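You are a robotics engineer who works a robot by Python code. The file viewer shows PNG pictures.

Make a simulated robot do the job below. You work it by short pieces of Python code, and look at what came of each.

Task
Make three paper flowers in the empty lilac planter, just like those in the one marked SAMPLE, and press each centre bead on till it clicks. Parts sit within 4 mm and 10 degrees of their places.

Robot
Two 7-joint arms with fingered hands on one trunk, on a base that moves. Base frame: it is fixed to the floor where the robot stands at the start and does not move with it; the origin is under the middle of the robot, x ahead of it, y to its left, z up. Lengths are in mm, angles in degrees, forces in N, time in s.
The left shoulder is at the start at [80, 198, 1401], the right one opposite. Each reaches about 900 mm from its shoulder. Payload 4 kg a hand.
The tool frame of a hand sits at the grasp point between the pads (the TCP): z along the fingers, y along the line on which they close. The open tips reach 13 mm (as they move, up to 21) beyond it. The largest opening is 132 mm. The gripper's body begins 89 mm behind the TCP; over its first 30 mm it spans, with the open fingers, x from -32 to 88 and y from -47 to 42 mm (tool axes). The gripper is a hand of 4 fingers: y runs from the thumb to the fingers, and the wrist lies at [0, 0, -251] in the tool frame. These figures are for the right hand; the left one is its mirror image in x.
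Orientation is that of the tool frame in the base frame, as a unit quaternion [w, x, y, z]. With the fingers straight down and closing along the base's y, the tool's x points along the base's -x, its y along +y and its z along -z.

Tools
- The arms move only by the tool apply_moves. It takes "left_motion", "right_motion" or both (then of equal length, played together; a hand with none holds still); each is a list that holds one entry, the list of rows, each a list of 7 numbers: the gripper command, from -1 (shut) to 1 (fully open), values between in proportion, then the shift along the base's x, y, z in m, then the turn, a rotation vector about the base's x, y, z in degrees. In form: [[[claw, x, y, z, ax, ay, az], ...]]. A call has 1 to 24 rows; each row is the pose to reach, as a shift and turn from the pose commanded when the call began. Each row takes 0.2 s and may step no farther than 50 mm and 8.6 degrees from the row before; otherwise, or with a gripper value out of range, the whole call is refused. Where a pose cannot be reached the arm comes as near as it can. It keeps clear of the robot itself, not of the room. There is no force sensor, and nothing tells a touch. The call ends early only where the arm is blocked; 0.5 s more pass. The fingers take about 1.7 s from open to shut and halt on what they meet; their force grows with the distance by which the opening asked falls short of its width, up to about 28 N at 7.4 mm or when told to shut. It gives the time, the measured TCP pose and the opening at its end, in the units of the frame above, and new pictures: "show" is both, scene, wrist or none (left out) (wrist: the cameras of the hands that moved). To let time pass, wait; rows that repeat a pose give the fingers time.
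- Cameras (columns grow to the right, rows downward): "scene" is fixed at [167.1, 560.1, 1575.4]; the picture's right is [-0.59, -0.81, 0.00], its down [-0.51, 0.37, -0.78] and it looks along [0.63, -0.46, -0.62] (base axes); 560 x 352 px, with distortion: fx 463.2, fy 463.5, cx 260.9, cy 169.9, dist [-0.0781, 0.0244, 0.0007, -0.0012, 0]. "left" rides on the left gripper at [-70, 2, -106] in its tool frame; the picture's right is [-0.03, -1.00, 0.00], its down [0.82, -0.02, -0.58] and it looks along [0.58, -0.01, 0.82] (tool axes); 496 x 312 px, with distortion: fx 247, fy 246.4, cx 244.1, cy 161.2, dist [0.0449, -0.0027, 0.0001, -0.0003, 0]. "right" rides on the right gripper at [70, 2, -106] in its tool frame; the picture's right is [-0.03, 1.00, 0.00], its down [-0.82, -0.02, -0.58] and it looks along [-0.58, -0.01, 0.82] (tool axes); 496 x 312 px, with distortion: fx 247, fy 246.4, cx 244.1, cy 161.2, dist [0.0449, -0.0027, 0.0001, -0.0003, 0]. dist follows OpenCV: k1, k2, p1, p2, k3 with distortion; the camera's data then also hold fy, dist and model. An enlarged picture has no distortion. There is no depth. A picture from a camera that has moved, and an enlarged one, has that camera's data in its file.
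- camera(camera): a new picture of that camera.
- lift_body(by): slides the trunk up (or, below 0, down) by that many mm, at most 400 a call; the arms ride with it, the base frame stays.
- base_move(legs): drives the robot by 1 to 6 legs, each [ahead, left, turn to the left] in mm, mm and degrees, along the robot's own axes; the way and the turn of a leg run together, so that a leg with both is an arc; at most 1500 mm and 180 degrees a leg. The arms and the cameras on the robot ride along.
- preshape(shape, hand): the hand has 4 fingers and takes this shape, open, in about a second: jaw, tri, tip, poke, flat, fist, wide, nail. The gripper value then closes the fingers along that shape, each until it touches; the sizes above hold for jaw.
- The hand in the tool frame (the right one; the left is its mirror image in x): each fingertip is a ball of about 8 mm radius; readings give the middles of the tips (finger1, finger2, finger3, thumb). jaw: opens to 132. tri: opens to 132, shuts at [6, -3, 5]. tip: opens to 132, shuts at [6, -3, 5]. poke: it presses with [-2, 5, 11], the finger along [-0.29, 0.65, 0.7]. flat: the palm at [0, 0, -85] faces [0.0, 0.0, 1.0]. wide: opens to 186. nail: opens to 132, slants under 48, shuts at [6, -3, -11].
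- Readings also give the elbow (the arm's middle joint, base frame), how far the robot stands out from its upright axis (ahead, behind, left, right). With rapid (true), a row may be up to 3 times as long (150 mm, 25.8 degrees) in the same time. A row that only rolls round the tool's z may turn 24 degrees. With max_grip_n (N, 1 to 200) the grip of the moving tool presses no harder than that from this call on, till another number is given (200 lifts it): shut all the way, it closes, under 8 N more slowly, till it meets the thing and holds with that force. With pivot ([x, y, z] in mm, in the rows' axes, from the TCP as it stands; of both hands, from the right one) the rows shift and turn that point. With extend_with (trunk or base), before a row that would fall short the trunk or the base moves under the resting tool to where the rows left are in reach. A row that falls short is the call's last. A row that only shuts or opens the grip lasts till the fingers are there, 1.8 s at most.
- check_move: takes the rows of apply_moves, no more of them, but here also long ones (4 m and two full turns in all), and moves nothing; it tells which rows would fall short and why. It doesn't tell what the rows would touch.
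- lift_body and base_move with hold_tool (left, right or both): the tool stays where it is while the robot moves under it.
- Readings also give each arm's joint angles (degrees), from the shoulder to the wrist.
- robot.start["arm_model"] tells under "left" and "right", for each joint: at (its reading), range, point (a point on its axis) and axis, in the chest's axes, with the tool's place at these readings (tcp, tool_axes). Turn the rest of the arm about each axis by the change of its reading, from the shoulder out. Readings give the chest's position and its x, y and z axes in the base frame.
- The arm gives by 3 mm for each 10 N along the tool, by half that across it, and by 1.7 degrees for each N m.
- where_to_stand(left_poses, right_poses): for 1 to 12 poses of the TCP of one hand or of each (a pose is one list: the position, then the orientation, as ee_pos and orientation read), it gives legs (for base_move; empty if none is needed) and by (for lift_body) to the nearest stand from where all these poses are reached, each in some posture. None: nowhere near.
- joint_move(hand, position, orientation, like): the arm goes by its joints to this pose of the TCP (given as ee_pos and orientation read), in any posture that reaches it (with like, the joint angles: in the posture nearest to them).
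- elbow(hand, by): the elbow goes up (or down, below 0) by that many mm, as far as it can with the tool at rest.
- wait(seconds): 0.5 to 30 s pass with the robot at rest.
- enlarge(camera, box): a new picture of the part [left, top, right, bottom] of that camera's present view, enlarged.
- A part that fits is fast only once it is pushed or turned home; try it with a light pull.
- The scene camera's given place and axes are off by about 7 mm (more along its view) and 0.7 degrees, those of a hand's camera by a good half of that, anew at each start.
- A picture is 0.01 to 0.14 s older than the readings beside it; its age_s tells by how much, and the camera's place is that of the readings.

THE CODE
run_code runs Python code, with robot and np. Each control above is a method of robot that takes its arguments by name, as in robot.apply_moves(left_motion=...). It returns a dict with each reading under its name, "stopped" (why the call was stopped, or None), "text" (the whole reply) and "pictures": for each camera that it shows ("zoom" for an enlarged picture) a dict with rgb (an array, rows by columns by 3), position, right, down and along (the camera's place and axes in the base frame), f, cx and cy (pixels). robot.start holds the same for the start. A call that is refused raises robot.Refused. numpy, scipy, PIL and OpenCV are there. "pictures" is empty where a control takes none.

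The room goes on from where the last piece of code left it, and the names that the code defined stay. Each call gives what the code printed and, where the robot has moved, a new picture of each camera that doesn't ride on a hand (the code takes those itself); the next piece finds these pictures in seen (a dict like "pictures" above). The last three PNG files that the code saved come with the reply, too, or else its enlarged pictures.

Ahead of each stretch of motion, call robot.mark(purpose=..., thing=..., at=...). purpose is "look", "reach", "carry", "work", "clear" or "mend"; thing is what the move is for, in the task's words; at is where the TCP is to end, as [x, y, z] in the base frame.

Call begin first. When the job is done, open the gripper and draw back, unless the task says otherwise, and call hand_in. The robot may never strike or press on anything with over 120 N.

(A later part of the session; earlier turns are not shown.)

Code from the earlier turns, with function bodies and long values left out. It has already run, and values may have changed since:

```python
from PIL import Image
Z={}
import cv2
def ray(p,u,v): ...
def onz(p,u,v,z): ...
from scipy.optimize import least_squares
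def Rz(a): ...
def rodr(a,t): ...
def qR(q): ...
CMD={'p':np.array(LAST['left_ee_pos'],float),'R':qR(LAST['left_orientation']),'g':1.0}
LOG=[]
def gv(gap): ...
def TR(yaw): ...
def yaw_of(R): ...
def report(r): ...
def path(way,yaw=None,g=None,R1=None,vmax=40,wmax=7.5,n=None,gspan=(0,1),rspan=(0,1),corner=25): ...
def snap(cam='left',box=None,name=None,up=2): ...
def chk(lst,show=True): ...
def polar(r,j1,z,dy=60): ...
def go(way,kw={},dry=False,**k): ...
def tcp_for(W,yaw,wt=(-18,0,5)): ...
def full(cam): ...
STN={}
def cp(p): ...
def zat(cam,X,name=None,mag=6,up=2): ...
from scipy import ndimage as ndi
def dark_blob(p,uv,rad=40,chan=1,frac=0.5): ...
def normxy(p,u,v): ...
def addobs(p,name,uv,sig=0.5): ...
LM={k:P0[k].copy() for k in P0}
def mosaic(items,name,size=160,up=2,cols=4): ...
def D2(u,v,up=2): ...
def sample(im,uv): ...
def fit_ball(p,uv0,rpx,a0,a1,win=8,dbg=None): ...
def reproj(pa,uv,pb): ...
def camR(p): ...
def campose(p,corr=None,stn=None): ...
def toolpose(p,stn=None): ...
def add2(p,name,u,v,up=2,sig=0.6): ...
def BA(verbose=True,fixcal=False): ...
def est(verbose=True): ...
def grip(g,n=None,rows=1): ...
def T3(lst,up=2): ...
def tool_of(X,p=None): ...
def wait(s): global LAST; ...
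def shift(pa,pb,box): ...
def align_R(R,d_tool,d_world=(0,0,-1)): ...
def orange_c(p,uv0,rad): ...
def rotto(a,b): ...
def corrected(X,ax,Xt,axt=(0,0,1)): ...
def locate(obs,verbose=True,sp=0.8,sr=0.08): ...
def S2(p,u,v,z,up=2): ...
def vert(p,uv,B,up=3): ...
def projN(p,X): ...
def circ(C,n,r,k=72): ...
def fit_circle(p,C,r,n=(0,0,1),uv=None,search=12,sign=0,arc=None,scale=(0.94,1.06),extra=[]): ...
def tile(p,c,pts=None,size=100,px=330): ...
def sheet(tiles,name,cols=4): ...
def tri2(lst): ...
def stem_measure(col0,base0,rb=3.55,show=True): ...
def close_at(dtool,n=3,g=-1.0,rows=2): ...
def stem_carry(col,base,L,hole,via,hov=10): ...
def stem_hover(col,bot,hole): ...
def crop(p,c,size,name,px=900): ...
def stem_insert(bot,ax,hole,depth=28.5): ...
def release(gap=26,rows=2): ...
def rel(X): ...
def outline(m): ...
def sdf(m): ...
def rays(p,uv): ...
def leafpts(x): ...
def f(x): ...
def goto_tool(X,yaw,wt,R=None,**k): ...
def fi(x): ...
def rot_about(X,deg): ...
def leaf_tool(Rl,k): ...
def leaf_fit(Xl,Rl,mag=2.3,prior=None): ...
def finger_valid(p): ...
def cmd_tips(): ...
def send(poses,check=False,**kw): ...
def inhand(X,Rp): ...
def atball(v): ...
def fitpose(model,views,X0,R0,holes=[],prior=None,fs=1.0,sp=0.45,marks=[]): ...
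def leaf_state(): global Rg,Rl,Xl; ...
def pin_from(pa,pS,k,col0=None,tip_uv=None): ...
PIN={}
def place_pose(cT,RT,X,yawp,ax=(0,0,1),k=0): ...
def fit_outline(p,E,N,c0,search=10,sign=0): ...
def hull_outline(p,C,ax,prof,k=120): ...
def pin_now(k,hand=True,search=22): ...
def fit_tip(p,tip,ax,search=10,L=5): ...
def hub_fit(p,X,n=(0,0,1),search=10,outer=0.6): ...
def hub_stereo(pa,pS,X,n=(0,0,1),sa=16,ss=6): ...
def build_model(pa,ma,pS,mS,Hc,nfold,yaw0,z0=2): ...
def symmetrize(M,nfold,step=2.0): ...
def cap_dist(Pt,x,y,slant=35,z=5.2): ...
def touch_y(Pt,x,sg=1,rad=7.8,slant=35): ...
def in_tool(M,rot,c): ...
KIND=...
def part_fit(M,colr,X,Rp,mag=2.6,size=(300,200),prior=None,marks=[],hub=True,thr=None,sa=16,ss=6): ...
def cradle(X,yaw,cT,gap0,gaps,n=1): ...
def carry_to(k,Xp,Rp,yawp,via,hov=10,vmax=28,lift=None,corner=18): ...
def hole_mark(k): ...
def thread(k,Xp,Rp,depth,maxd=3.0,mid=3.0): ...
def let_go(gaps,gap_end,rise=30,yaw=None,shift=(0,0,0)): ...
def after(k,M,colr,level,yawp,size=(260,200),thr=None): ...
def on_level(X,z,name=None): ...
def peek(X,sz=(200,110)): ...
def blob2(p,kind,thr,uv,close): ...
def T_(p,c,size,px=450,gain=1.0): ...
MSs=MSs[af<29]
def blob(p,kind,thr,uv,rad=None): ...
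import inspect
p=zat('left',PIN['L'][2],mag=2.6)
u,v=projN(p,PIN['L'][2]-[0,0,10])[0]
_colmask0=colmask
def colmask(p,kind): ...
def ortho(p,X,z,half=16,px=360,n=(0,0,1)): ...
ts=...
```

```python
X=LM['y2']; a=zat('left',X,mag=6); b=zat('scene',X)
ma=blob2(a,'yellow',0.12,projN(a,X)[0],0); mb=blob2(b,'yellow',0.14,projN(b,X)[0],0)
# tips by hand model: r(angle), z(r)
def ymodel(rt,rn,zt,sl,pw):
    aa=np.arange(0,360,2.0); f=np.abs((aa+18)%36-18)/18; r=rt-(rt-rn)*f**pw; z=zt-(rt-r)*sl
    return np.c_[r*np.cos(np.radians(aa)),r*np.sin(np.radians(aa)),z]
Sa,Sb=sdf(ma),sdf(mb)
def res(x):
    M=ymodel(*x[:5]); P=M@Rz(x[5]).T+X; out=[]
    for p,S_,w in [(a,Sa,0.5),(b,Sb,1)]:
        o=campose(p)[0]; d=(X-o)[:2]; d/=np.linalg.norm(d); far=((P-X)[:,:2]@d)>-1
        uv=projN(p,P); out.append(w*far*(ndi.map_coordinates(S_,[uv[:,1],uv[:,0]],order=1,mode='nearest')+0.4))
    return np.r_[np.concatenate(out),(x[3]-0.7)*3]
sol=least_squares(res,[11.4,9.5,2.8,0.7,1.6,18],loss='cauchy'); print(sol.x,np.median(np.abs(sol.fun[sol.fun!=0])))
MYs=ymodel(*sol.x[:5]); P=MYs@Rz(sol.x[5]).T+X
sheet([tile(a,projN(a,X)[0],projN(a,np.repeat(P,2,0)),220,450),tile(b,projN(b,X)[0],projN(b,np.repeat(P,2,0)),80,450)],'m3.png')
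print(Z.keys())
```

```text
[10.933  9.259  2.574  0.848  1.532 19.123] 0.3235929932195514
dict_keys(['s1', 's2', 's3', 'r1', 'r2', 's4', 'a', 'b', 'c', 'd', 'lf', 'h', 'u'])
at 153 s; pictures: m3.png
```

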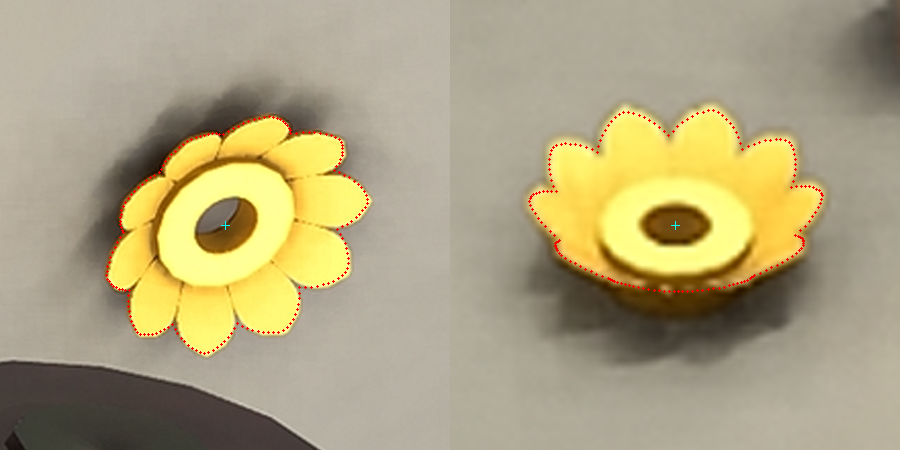

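```python
for k,p in Z.items():
    print(k,p.get('cam'),p['rgb'].shape,round(p['f']),p['position'] if 'position' in p else None)
print(LM.keys())
ims=[cv2.resize(Z[k]['rgb'],(840,528),interpolation=cv2.INTER_CUBIC) for k in ['s1','s2','r1','r2']]
sheet(ims,'m3.png',2)
ims=[cv2.resize(Z[k]['rgb'],(840,528),interpolation=cv2.INTER_CUBIC) for k in ['s4','a','b','c']]
sheet(ims,'m2.png',2)
```

```text
s1 None (350, 560, 3) 5286 [ 167.1  560.1 1575.4]
s2 None (350, 560, 3) 4889 [ 167.1  560.1 1575.4]
s3 scene (350, 560, 3) 1146 [ 167.1  560.1 1575.4]
r1 right (312, 496, 3) 882 [ 284.1 -159.8 1158. ]
r2 right (312, 496, 3) 848 [ 284.1 -159.8 1158. ]
s4 scene (350, 560, 3) 1610 [ 167.1  560.1 1575.4]
a scene (350, 560, 3) 2779 [ 167.1  560.1 1575.4]
b scene (350, 560, 3) 1833 [ 167.1  560.1 1575.4]
c scene (350, 560, 3) 2694 [ 167.1  560.1 1575.4]
d scene (350, 560, 3) 2029 [ 167.1  560.1 1575.4]
lf None (312, 496, 3) 644 [ 416.   176.5 1158. ]
h None (350, 560, 3) 913 [ 167.1  560.1 1575.4]
u None (350, 560, 3) 1152 [ 167.1  560.1 1575.4]
dict_keys(['holeL', 'holeM', 'holeR', 'y3', 'y2', 'y1', 'ws', 'b1', 'b2', 'b3', 'st1', 'st2', 'st3', 'blockcorner_bot', 'blockcorner_top', 'pm', 'leaf', 'wl', 'ps', 'plcorner_bot', 'plcorner_top', 'pinkL', 'pinkM', 'whiteL', 'leaf1', 'leaf2', 'leaf3', 'purpL', 'purpM', 'whiteM', 'purpS', 'pinkS', 'st3tip', 'st3col', 'st1base', 'st2base', 'st3base', 'leaf_t1', 'leaf_t2'])
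at 153 s; pictures: m3.png, m2.png
```

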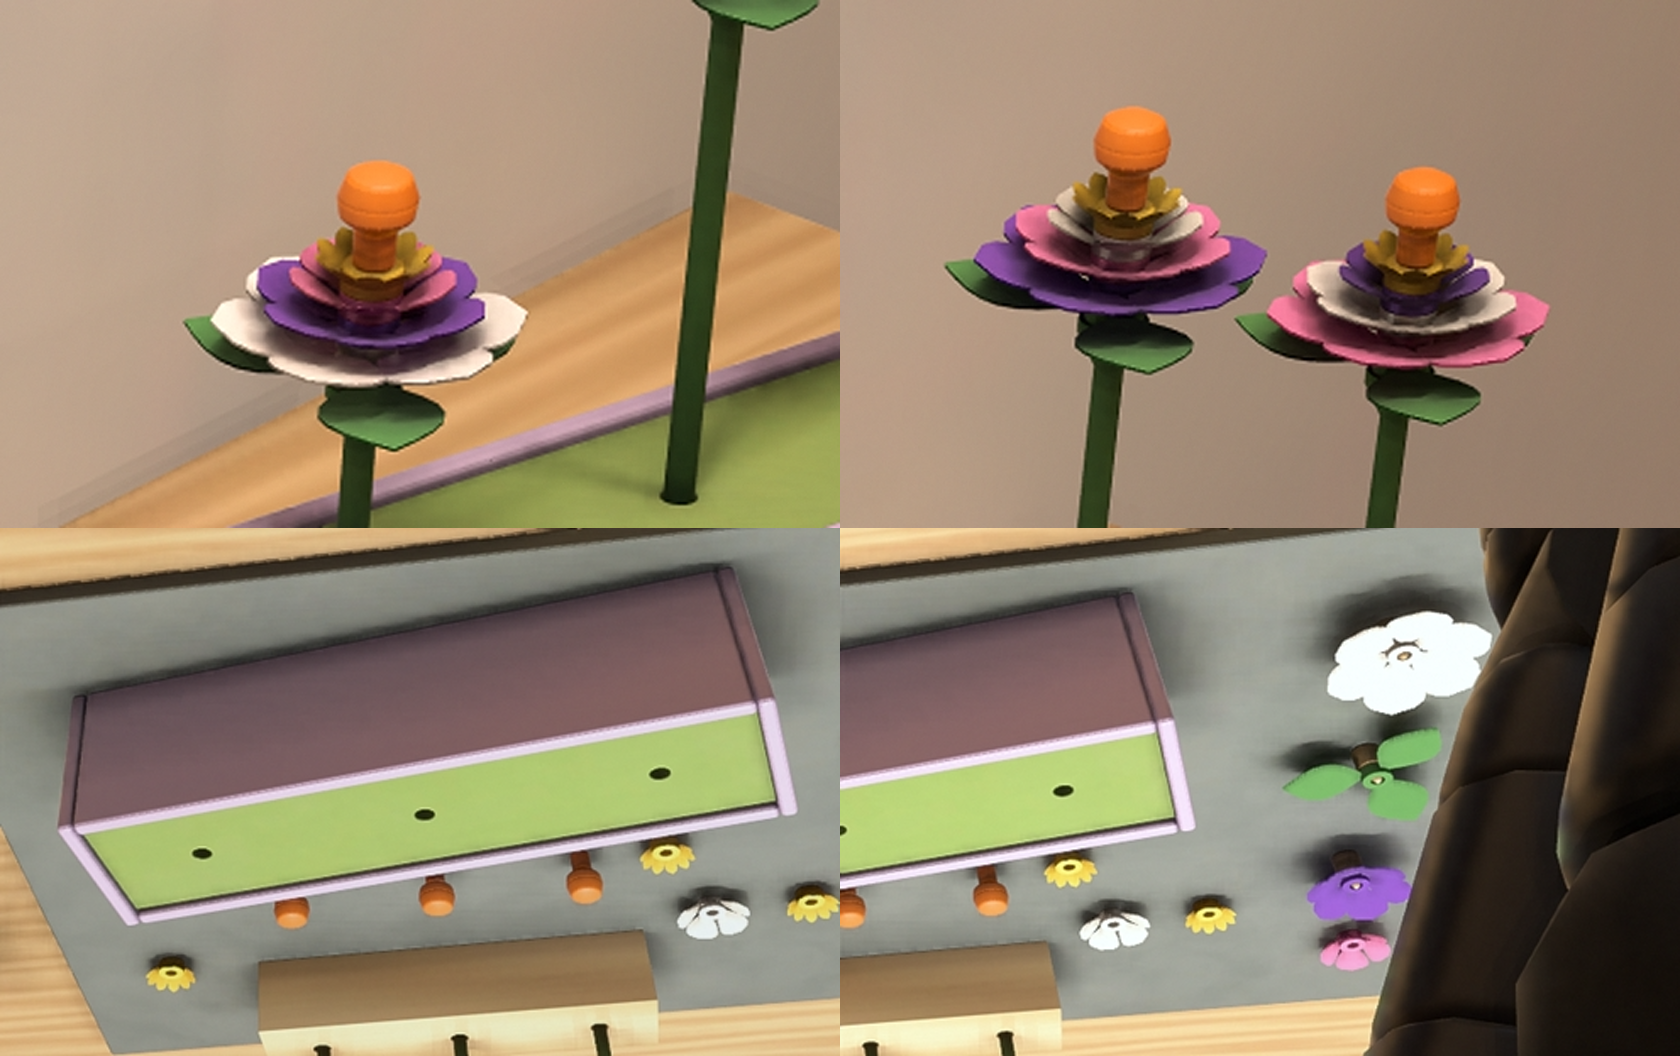

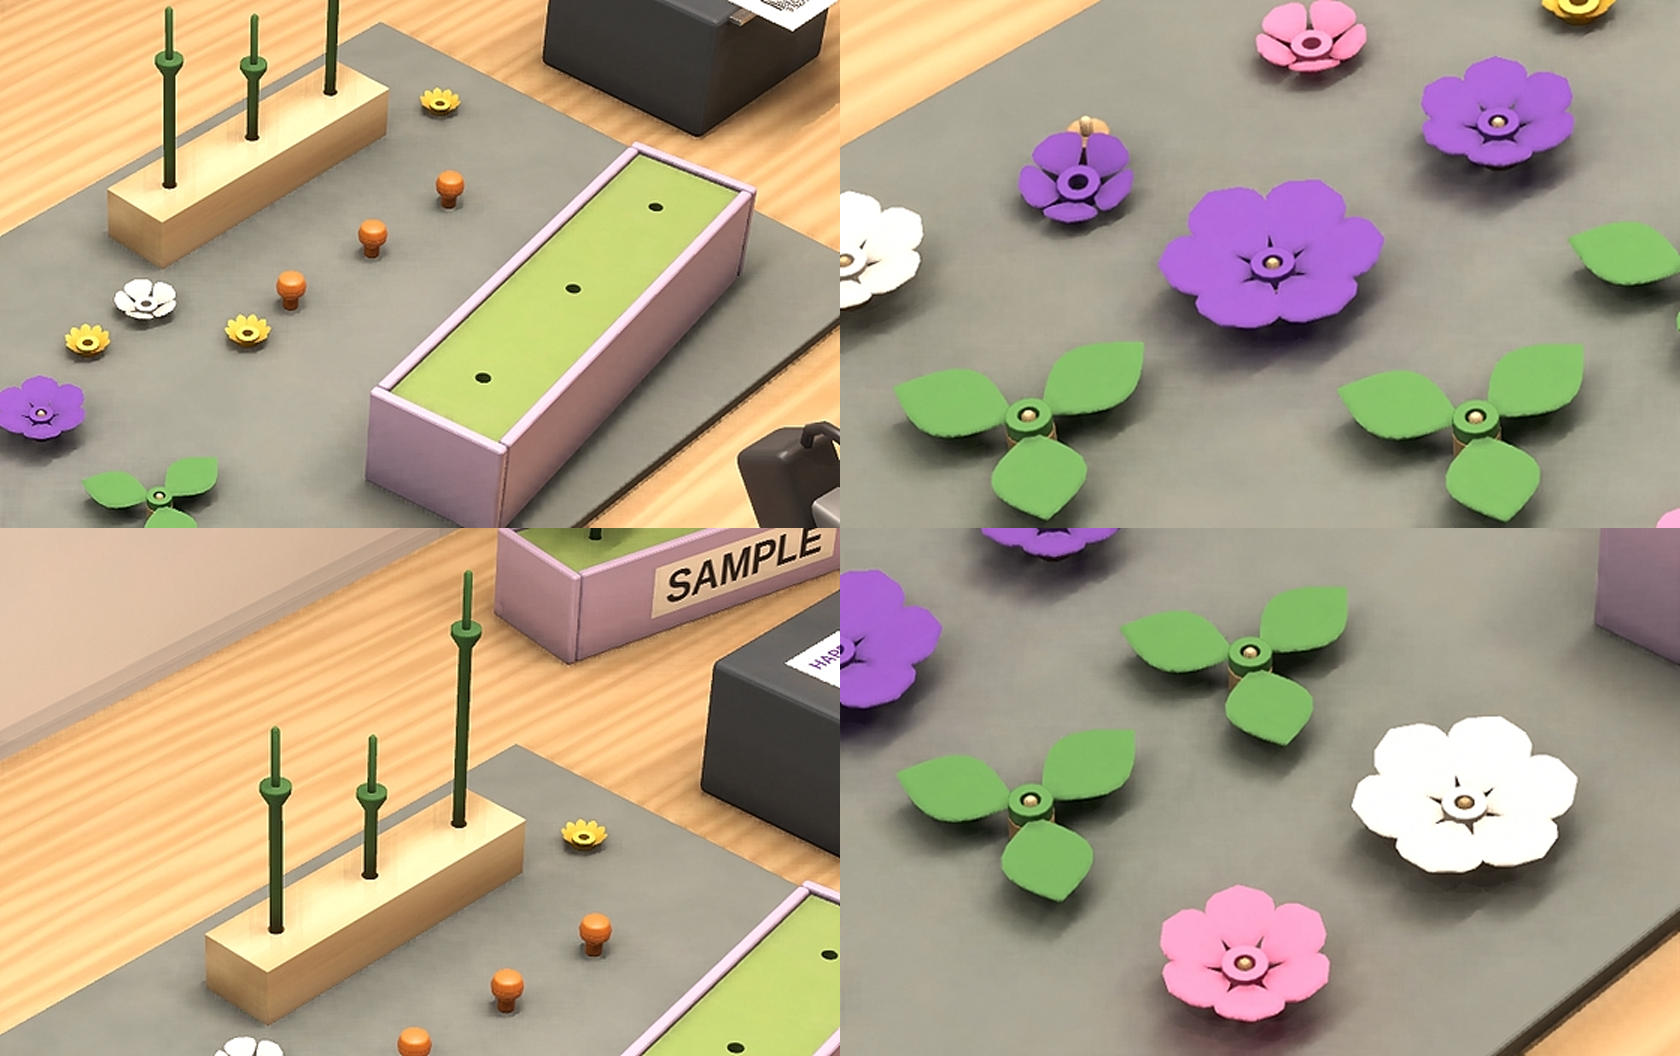

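```python
THING='yellow centre'
Xp=LM['y2'].copy(); Rp=Rz(19.1); cY=np.array([18,0,0.2])
T=tcp_for(Xp,127.1,cY); print(T)
robot.mark(purpose='reach',thing=THING,at=[float(a) for a in T])
go([[835,-18,962],T+[0,0,45],T+[0,0,13]],yaw=127.1,g=gv(25),vmax=36)
Xp=on_level(Xp,831.5)
Xp,Rp=part_fit(MYs,'yellow',Xp,Rp,mag=5,size=(220,90),prior=5)
pl=snap('left',name='a.png')
```

```text
[866.463  -2.89  831.826]
t 154.8 cmd [866.463  -2.89  844.826] yaw 127.1 err [ 0.237  0.19  -0.826] rot [-0.154 -0.052 -0.435] gap 26.0 stopped None
   tips [[-17.7, 20.9, -11.4], [18.0, 21.5, -11.1], [17.9, -20.4, -10.8], [-18.8, -19.6, -11.4]] q [37.1, 4.8, 13.4, 76.7, 141.2, 116.4, -3.1] chest [277.3, -120.4, 1422.8]
scene [877.389 -17.304 831.5  ] stereo [878.4   -18.315 830.456] 0.35
locate [-0.173  0.299 -0.253] [0.016 0.01  0.001] res mm [ 0.002 -0.017]
part [876.894 -16.784 832.154] tilt 3.5 n [-0.043  0.044] yaw 19.2 err 0.17 | tool [17.076 -0.073 11.407] n [-0.059  0.01 ] | est-cmd [ 0.175 -0.207 -1.305]
at 155 s; pictures: scene, m2.png, m.png, a.png
```

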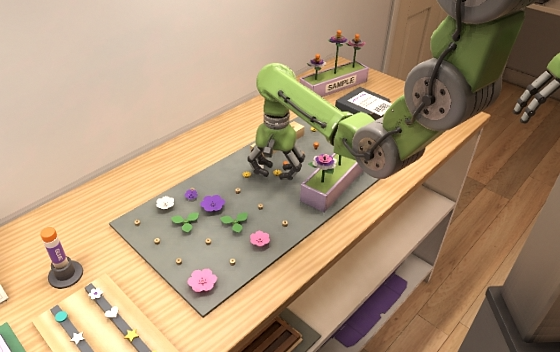

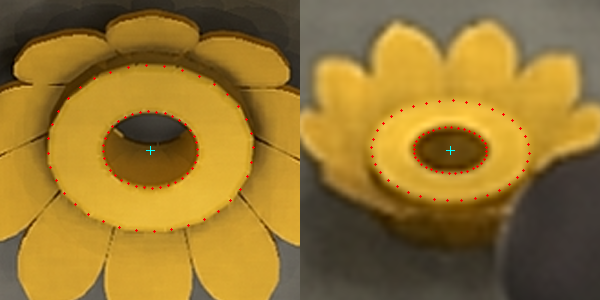

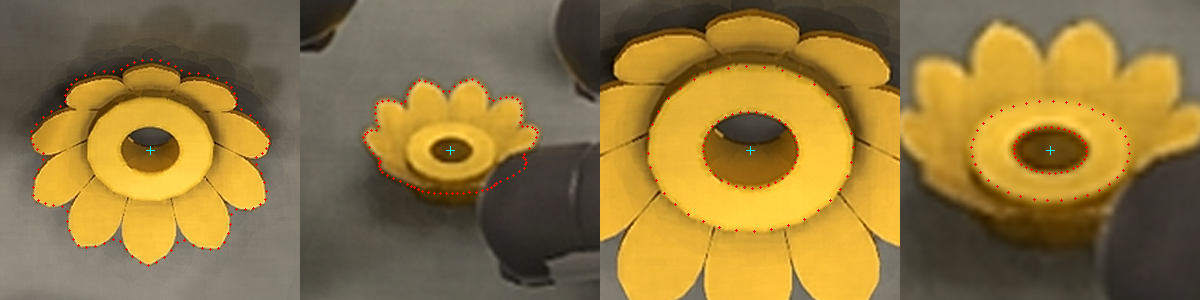

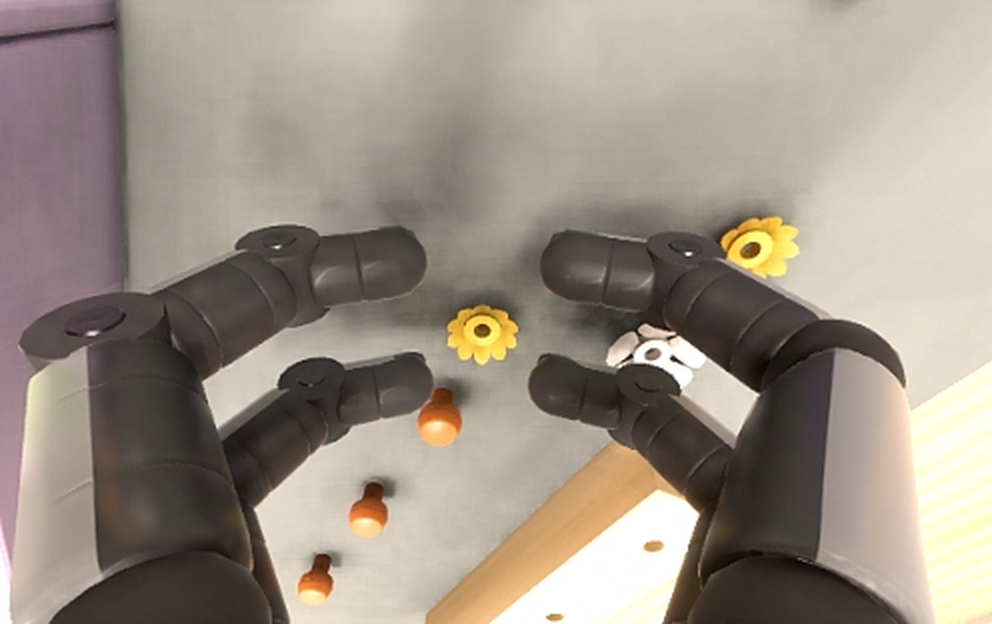

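```python
STN.pop(('left',len(LOG)-1),None)
Xp=on_level(np.array([877.39,-17.3,831.5]),831.5); Rp=Rz(19.2); print(tool_of(Xp))
T,R1=goto_tool(Xp,127.1,cY); print(T)
ps=path([T],R1=R1,g=gv(22),vmax=6)
send(ps+[(T,R1,-1.0)],max_grip_n=1)
robot.mark(purpose='carry',thing=THING,at=[float(a) for a in T+[0,0,9]])
send([(T+[0,0,z],R1,-1.0) for z in [0.2,0.6,1.1,1.7,2.5,3.8,6,9]])
Xq,Rq=part_fit(MYs,'yellow',Xp+[0,0,8],Rp,mag=5,size=(220,90),prior=5)
pl=snap('left',name='a.png')
```

```text
scene [877.39 -17.3  831.5 ] stereo [878.394 -18.305 830.462] 0.34
locate [-0.172  0.296 -0.251] [0.016 0.01  0.001] res mm [ 0.002 -0.017]
[18.027 -0.09  12.775]
[866.444  -2.977 832.294]
t 157.2 cmd [866.444  -2.977 832.294] yaw 127.6 err [ 1.056  2.677 -0.794] rot [-0.299 -0.084 -0.276] gap 0.1 stopped None
   tips [[-18.1, 5.5, -9.3], [18.1, 8.1, -9.9], [17.6, -4.3, -9.5], [-17.9, -8.1, -10.4]] q [37.2, 5.7, 12.0, 75.1, 142.9, 113.3, -1.0] chest [278.0, -119.2, 1422.3]
t 159.4 cmd [866.444  -2.977 841.294] yaw 127.6 err [ 0.556  0.177 -0.194] rot [-0.402 -0.033 -0.429] gap 0.1 stopped None
   tips [[-18.1, 5.3, -10.3], [18.1, 8.1, -9.9], [17.6, -4.3, -9.5], [-17.9, -8.0, -10.8]] q [37.1, 4.9, 13.1, 76.3, 141.7, 115.6, -2.1] chest [278.0, -119.2, 1422.3]
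part [872.566 -10.931 848.899] tilt 32.6 n [ 0.03  -0.538] yaw 13.9 err 0.50 | tool [ 9.352 -0.452 -7.535] n [0.449 0.303] | est-cmd [ 0.112 -0.794  0.052]
at 159 s; pictures: scene, m2.png, m.png, a.png
```

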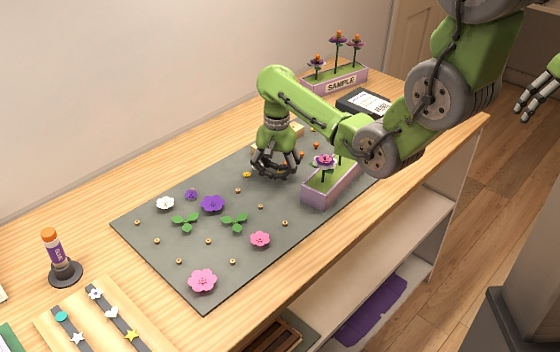

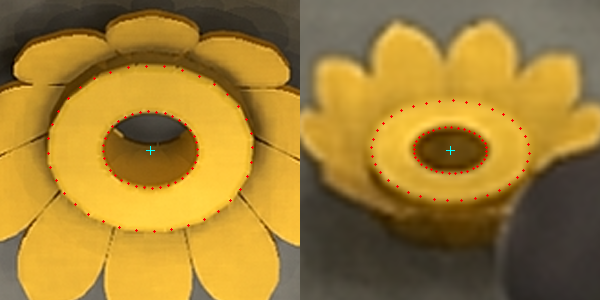

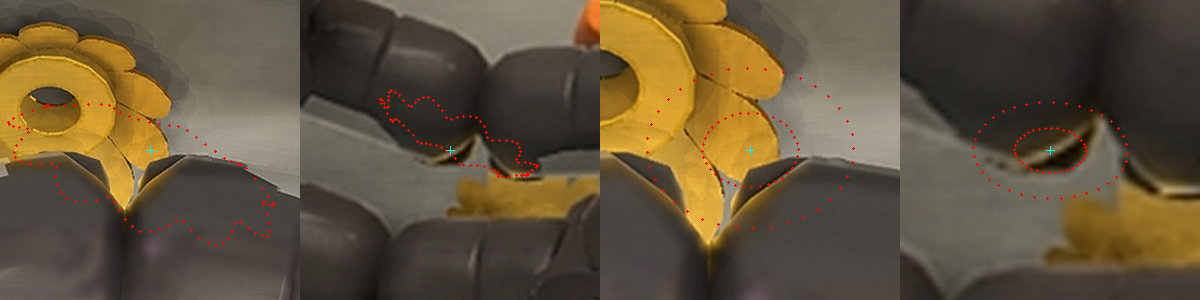

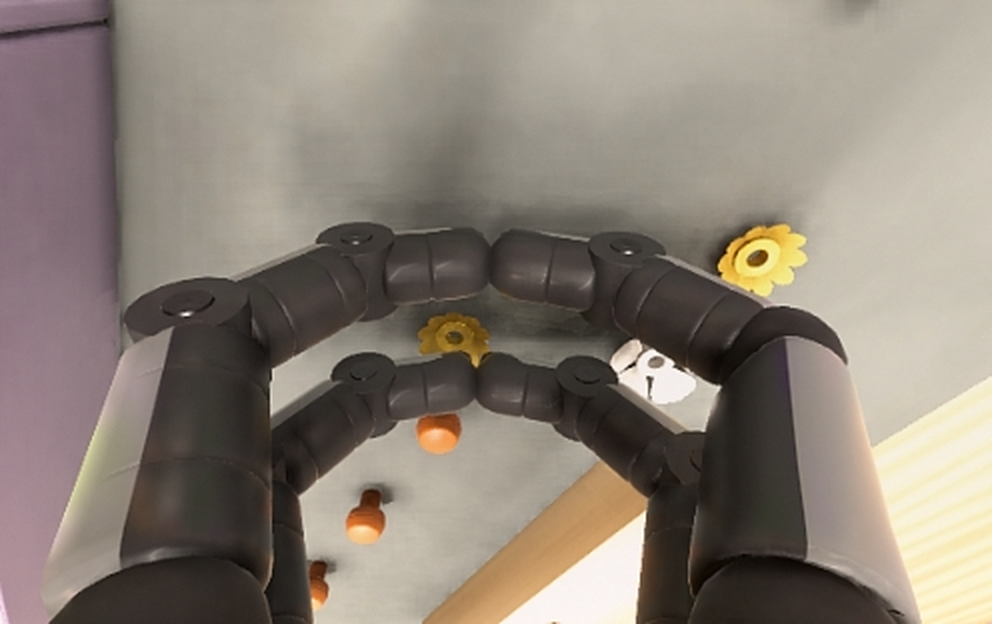

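```python
t,R=est()
W=lambda q:t+R@np.array(q,float)
a=zat('left',W([18,0,-3]),mag=6); b=zat('scene',W([0,0,-5])); c=zat('left',W([-18,0,-3]),mag=6)
def draw(p,pts,up=2.4):
    im=cv2.resize(p['rgb'],None,fx=up,fy=up,interpolation=cv2.INTER_CUBIC); im=(255*(im/255.)**0.6).astype(np.uint8)
    for q,col in pts:
        u,v=(projN(p,W(q))[0]+0.5)*up-0.5; cv2.circle(im,(int(u),int(v)),3,col,-1)
    return im
tips=LOG[-1]['r']['left_fingertips']; pts=[]
for q in tips:
    s=-np.sign(q[1]); pts+=[(q,(255,0,0)),(np.array(q)+[0,s*4.4,10.4],(0,255,255))]
Image.fromarray(draw(a,pts)).save('m.png'); Image.fromarray(draw(b,pts)).save('m2.png'); Image.fromarray(draw(c,pts)).save('m3.png')
```

```text
est-cmd [ 0.112 -0.794  0.052] [-0.314 -0.005 -0.419]
at 159 s; pictures: m.png, m2.png, m3.png
```

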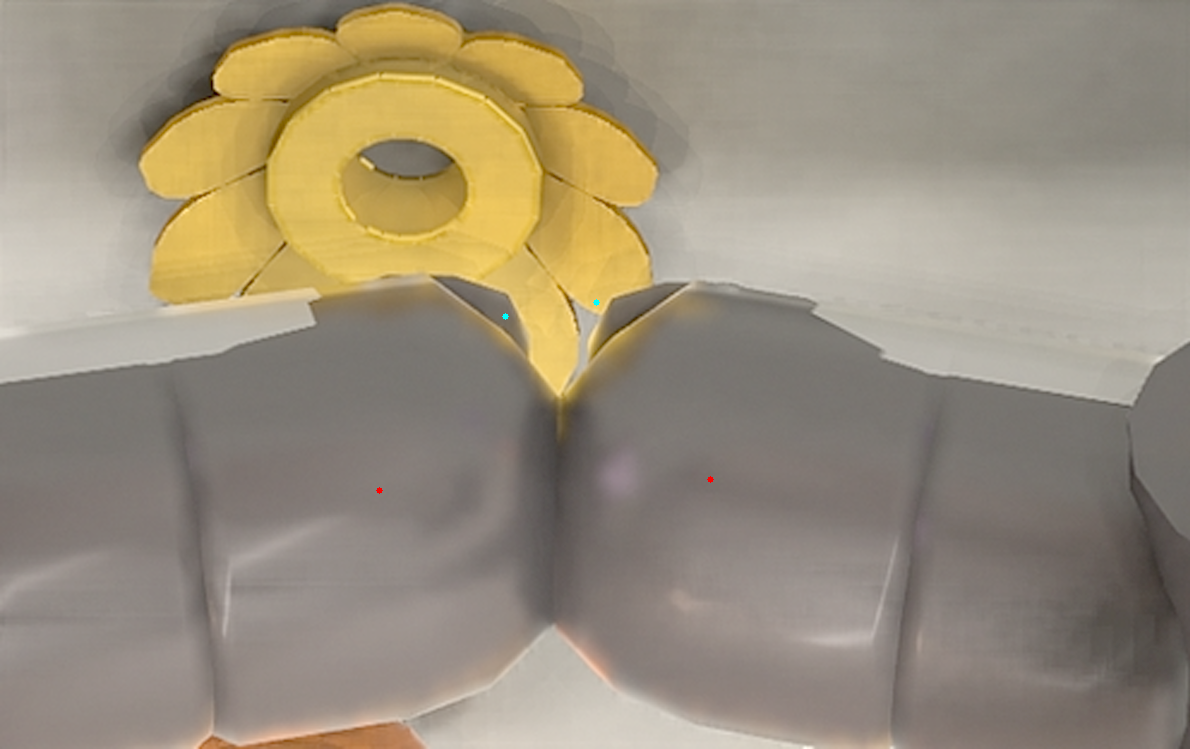

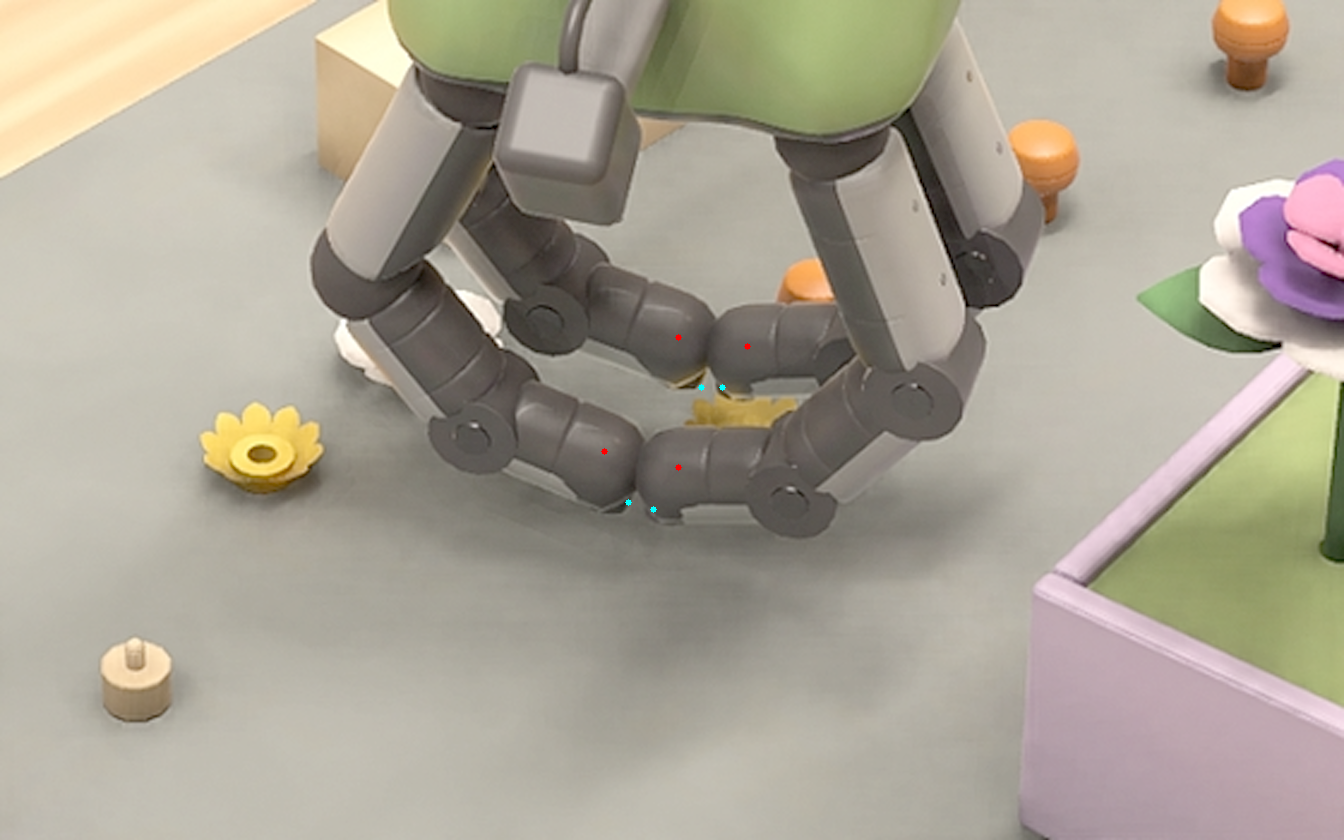

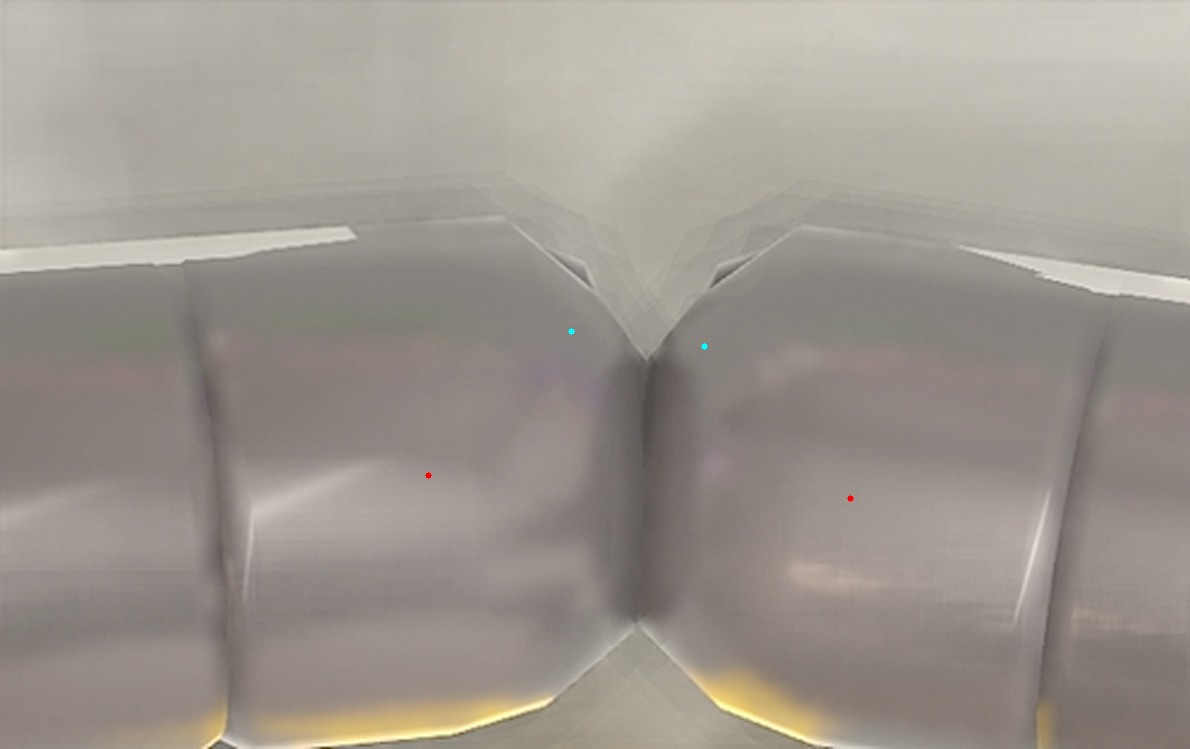

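```python
Xg=np.array([877.39,-17.3,831.5])+R@np.array([0,9.5,0]); pz=zat('left',Xg); uv,s,sc,E=hub_fit(pz,Xg,search=30); Xg=onz(cp(pz),*uv,831.5); print(Xg,s,sc,tool_of(Xg))
cY=np.array([18,0,-2.7])
T,R1=goto_tool(Xg,127.1,cY); print(T)
robot.mark(purpose='mend',thing=THING,at=[float(a) for a in T])
send(path([[T[0],T[1],CMD['p'][2]]],R1=R1,g=gv(24),n=4))
Xp=on_level(Xg,831.5)
Xq,Rq=part_fit(MYs,'yellow',Xp,Rz(19),mag=5,size=(220,90),prior=2)
print(tool_of(Xp))
```

```text
[871.353 -23.799 831.5  ] 0.9791666666666666 6.622827045798899 [18.842  8.246  9.903]
[860.383  -8.648 828.748]
t 160.7 cmd [860.383  -8.648 841.294] yaw 127.5 err [ 0.917  1.048 -0.894] rot [-0.057 -0.26  -0.239] gap 21.6 stopped None
   tips [[-18.3, 19.5, -10.4], [18.0, 19.8, -10.7], [17.7, -19.9, -10.8], [-18.3, -19.6, -10.8]] q [36.0, 3.5, 13.4, 77.7, 141.2, 115.7, -1.1] chest [278.0, -119.2, 1422.3]
scene [870.87 -23.09 831.5 ] stereo [872.365 -23.883 829.923] 0.77
locate [-0.523 -0.539  0.071] [-0.019  0.016 -0.019] res mm [-0.027  0.005]
part [870.118 -22.394 832.408] tilt 3.1 n [-0.04   0.037] yaw 19.5 err 0.19 | tool [16.523  0.584  7.724] n [-0.054  0.003] | est-cmd [ 0.171 -0.262 -1.156]
[18.193  0.259  9.186]
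at 161 s; pictures: scene, m2.png, m.png
```

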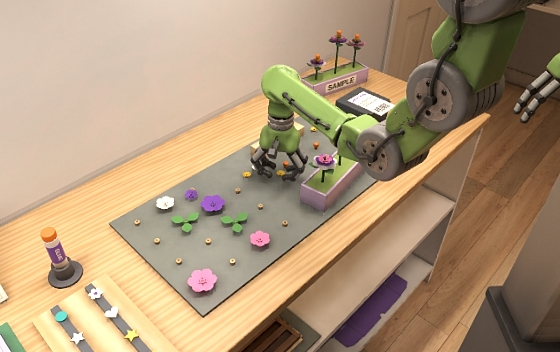

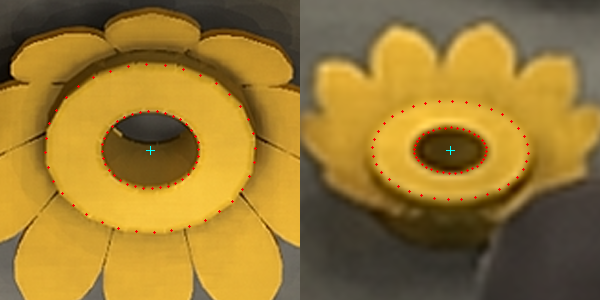

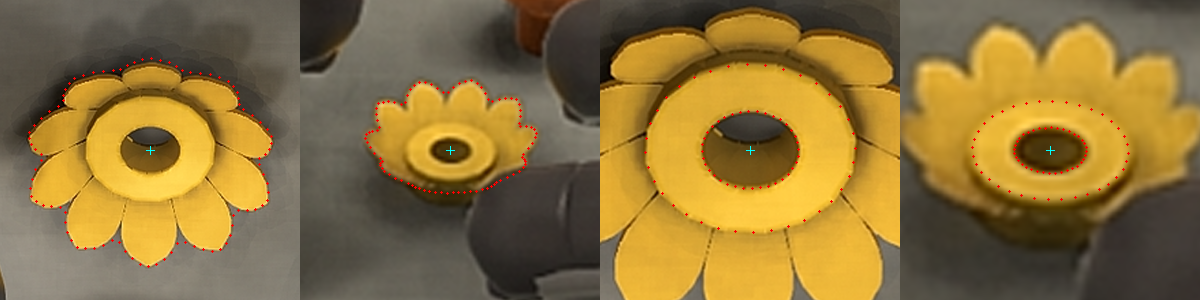

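```python
STN.pop(('left',len(LOG)-1),None); Xp=on_level(Xp,831.5); X=Xp
a2=zat('left',X,mag=5); b2=zat('scene',X)
Sa2=sdf(blob2(a2,'yellow',0.14,projN(a2,X)[0],0)); Sb2=sdf(blob2(b2,'yellow',0.14,projN(b2,X)[0],0))
def res(x):
    M=ymodel(*x[:5]); P=M@Rz(x[5]).T+X; out=[]
    for p,S_,w,lim in [(a2,Sa2,1,-99),(b2,Sb2,1,-1)]:
        o=campose(p)[0]; d=(X-o)[:2]; d/=np.linalg.norm(d); far=((P-X)[:,:2]@d)>lim
        uv=projN(p,P); out.append(w*far*(ndi.map_coordinates(S_,[uv[:,1],uv[:,0]],order=1,mode='nearest')+0.3))
    return np.r_[np.concatenate(out),(x[3]-0.7)*3]
sol=least_squares(res,[11,9.3,2.6,0.8,1.6,19],loss='cauchy'); print(sol.x,np.median(np.abs(sol.fun[sol.fun!=0])))
MYs=ymodel(*sol.x[:5]); Rp=Rz(sol.x[5])
T,R1=goto_tool(Xp,sol.x[5]+108,cY); print(T)
ps=path([T],R1=R1,vmax=6)
send(ps+[(T,R1,-1.0)],max_grip_n=1)
pl=snap('left',name='a.png'); peek(Xp,(220,110))
```

```text
scene [870.87 -23.09 831.5 ] stereo [872.357 -23.877 829.932] 0.76
locate [-0.521 -0.539  0.072] [-0.019  0.016 -0.019] res mm [-0.027  0.005]
[11.196  9.347  2.556  0.803  1.703 19.38 ] 0.4825616633234063
[859.882  -8.975 828.967]
t 163.7 cmd [859.882  -8.975 828.967] yaw 127.7 err [0.718 0.475 0.833] rot [-0.16  -0.28  -0.032] gap 4.7 stopped None
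   tips [[-18.0, 4.5, -10.1], [18.8, 16.3, -10.6], [18.6, -16.2, -11.3], [-18.4, -7.7, -10.6]] q [36.3, 4.4, 12.0, 76.1, 143.0, 113.1, 0.5] chest [277.7, -119.2, 1422.3]
at 164 s; pictures: scene, m2.png, a.png, m3.png
```

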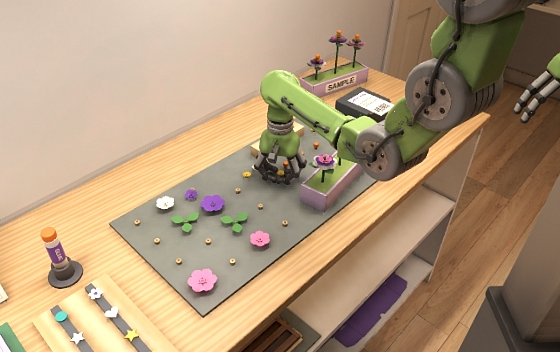

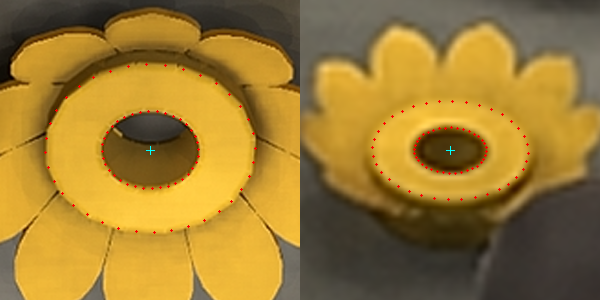

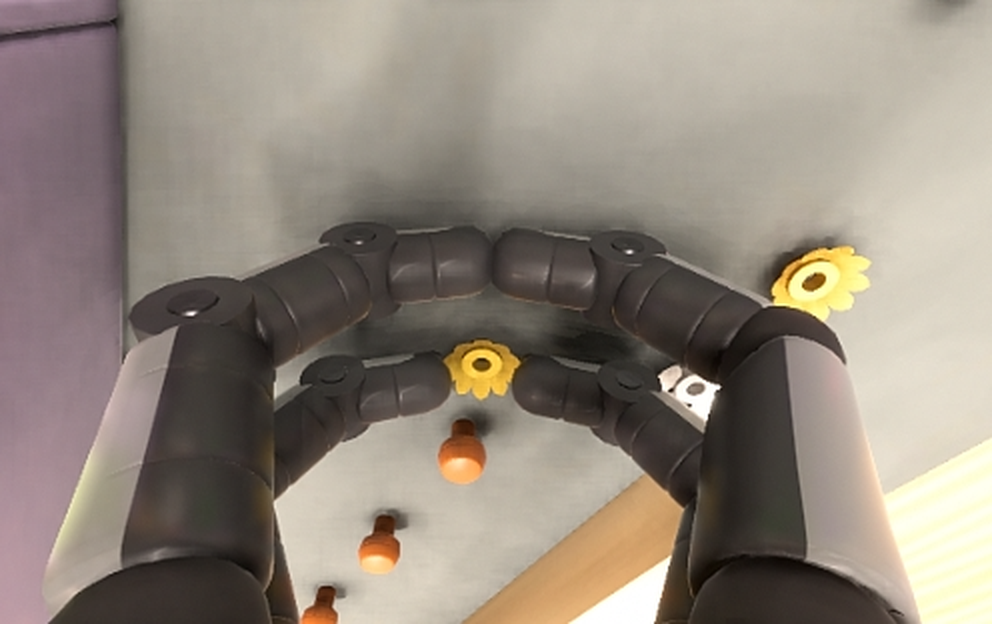

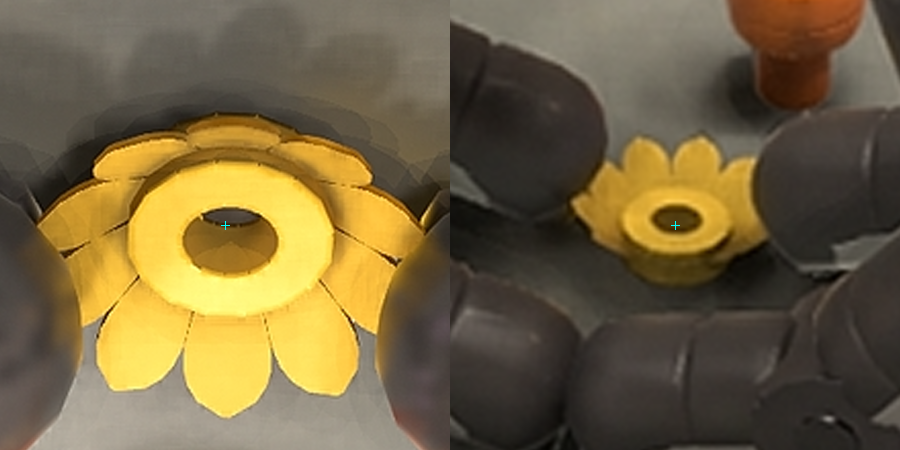

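```python
robot.mark(purpose='carry',thing=THING,at=[float(a) for a in T+[0,0,10]])
send([(T+[0,0,z],R1,-1.0) for z in [0.6,1.4,2.5,4,6.5,10]])
Xq,Rq=part_fit(MYs,'yellow',Xp+[0,0,10],Rp,mag=5,size=(220,90),prior=10)
```

```text
t 165.4 cmd [859.882  -8.975 838.967] yaw 127.7 err [ 0.918  0.375 -0.967] rot [-0.16  -0.28  -0.032] gap 4.1 stopped None
   tips [[-18.0, 4.5, -10.1], [17.9, 14.8, -11.0], [18.5, -15.2, -11.1], [-18.1, -9.0, -10.0]] q [36.3, 3.8, 13.2, 77.2, 141.7, 115.6, -0.8] chest [277.9, -119.2, 1422.3]
part [872.619 -24.724 838.821] tilt 0.7 n [0.002 0.012] yaw 19.2 err 0.29 | tool [19.904 -0.071 -0.331] n [-0.007 -0.008] | est-cmd [ 0.542 -0.019 -0.501]
at 165 s; pictures: scene, m.png
```

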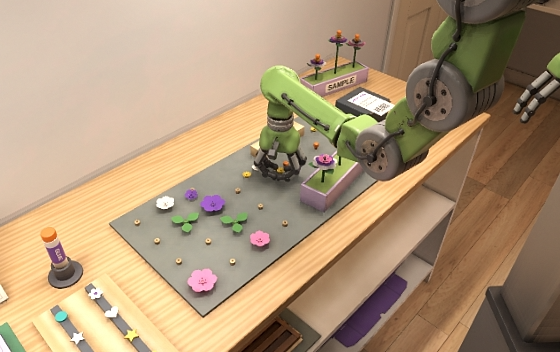

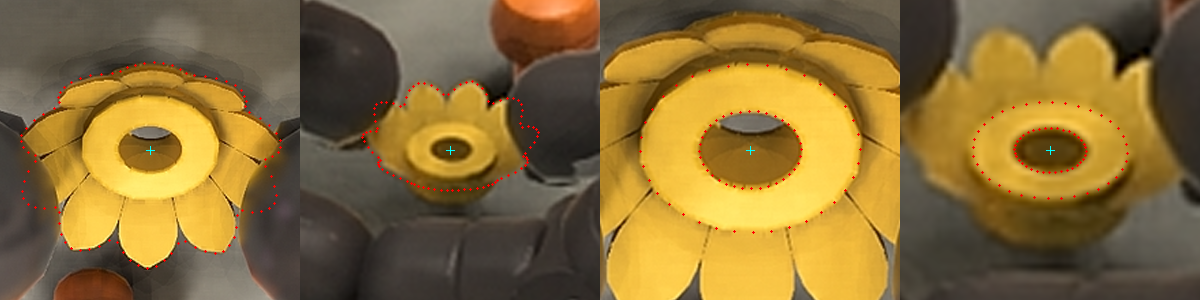

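```python
def hub_scale(p,X,n=(0,0,1),r=5.85):
    best=[]
    n=np.array(n,float); e1=np.cross(n,[0,1,0]); e1/=np.linalg.norm(e1); e2=np.cross(n,e1); A=np.radians(np.arange(0,360,3.0))
    uv,s,sc,E=hub_fit(p,X,n,20)
    o,d=ray(cp(p),*uv); Xc=o+d*((X-o)@d)
    im=cv2.GaussianBlur(p['rgb'].astype(np.float32),(0,0),0.7); rs=np.arange(r-0.7,r+0.7,0.02); out=[]
    for a_ in A:
        P=Xc+np.outer(rs,np.cos(a_)*e1+np.sin(a_)*e2); q=projN(p,P).astype(np.float32)
        v=cv2.remap(im,q[None,:,0],q[None,:,1],cv2.INTER_CUBIC)[0].sum(1); g=-np.gradient(ndi.gaussian_filter1d(v,2)); out.append((rs[g.argmax()],g.max()))
    out=np.array(out); w=np.minimum(out[:,1],np.median(out[:,1]))
    f=lambda x:(x[0]+x[1]*np.cos(A)+x[2]*np.sin(A)-out[:,0])*w/w.max()
    x=least_squares(f,[r,0,0],loss='cauchy',f_scale=0.08).x
    return x[0],np.linalg.norm(Xc-o),Xc,o,d
r0,D0,_,_,_=hub_scale(a2,X); an=zat('left',Xq,mag=5); r1,D1,Xc,o,d=hub_scale(an,Xq)
Xs=o+d*D1*r0/r1; print(r0,D0,r1,D1,Xs,tool_of(Xs))
```

```text
5.794851338967646 148.9806227457159 5.76532774634578 142.41290232060797 [872.871 -25.048 838.213] [20.314 -0.074  0.277]
at 165 s; pictures: 653_zoom.png
```

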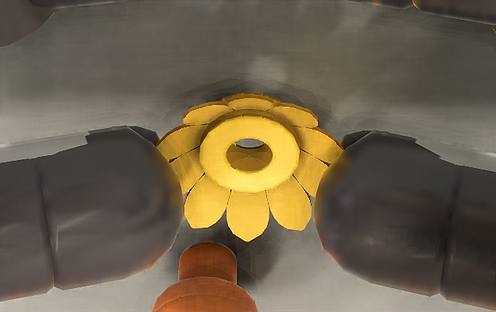

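```python
t,R=est(False); Xq=t+R@np.array([19.0,-0.07,-1.3]); Rq=Rz(19.2)
Xh,Rh=carry_to('L',Xq,Rq,10.2-36,[(835,-12,-15),(775,-22,8)],hov=13,corner=22)
sheet(pin_now('L',hand=False),'m2.png')
Xh,Rh=part_fit(MYs,'yellow',Xh,Rh,mag=5,size=(220,110),prior=10)
pl=snap('left',name='a.png'); print(PIN['L'])
```

```text
T [749.243 -27.775 962.773] yaw 82.6
t 168.0 cmd [749.243 -27.775 962.773] yaw 82.6 err [-0.543  0.675 -0.673] rot [ 0.105  0.263 -0.033] gap 4.1 stopped None
   tips [[-18.0, 4.5, -10.1], [17.9, 14.8, -11.0], [18.5, -15.2, -11.1], [-18.1, -9.0, -10.0]] q [32.2, -31.0, 48.9, 94.9, 118.0, 149.8, -65.2] chest [277.9, -120.8, 1421.4]
pin L scene only [-4.175  3.933 73.414] score 6.0
part [746.935 -45.666 965.231] tilt 4.7 n [ 0.032 -0.075] yaw -26.5 err 0.73 | tool [17.39   0.066 -3.123] n [ 0.066 -0.031] | est-cmd [ 0.046 -0.647 -0.588]
(array([743.258, -43.427, 921.187]), array([-0.047,  0.044,  0.998]), array([741.858, -42.108, 950.825]))
at 168 s; pictures: scene, m2.png, m.png, a.png
```

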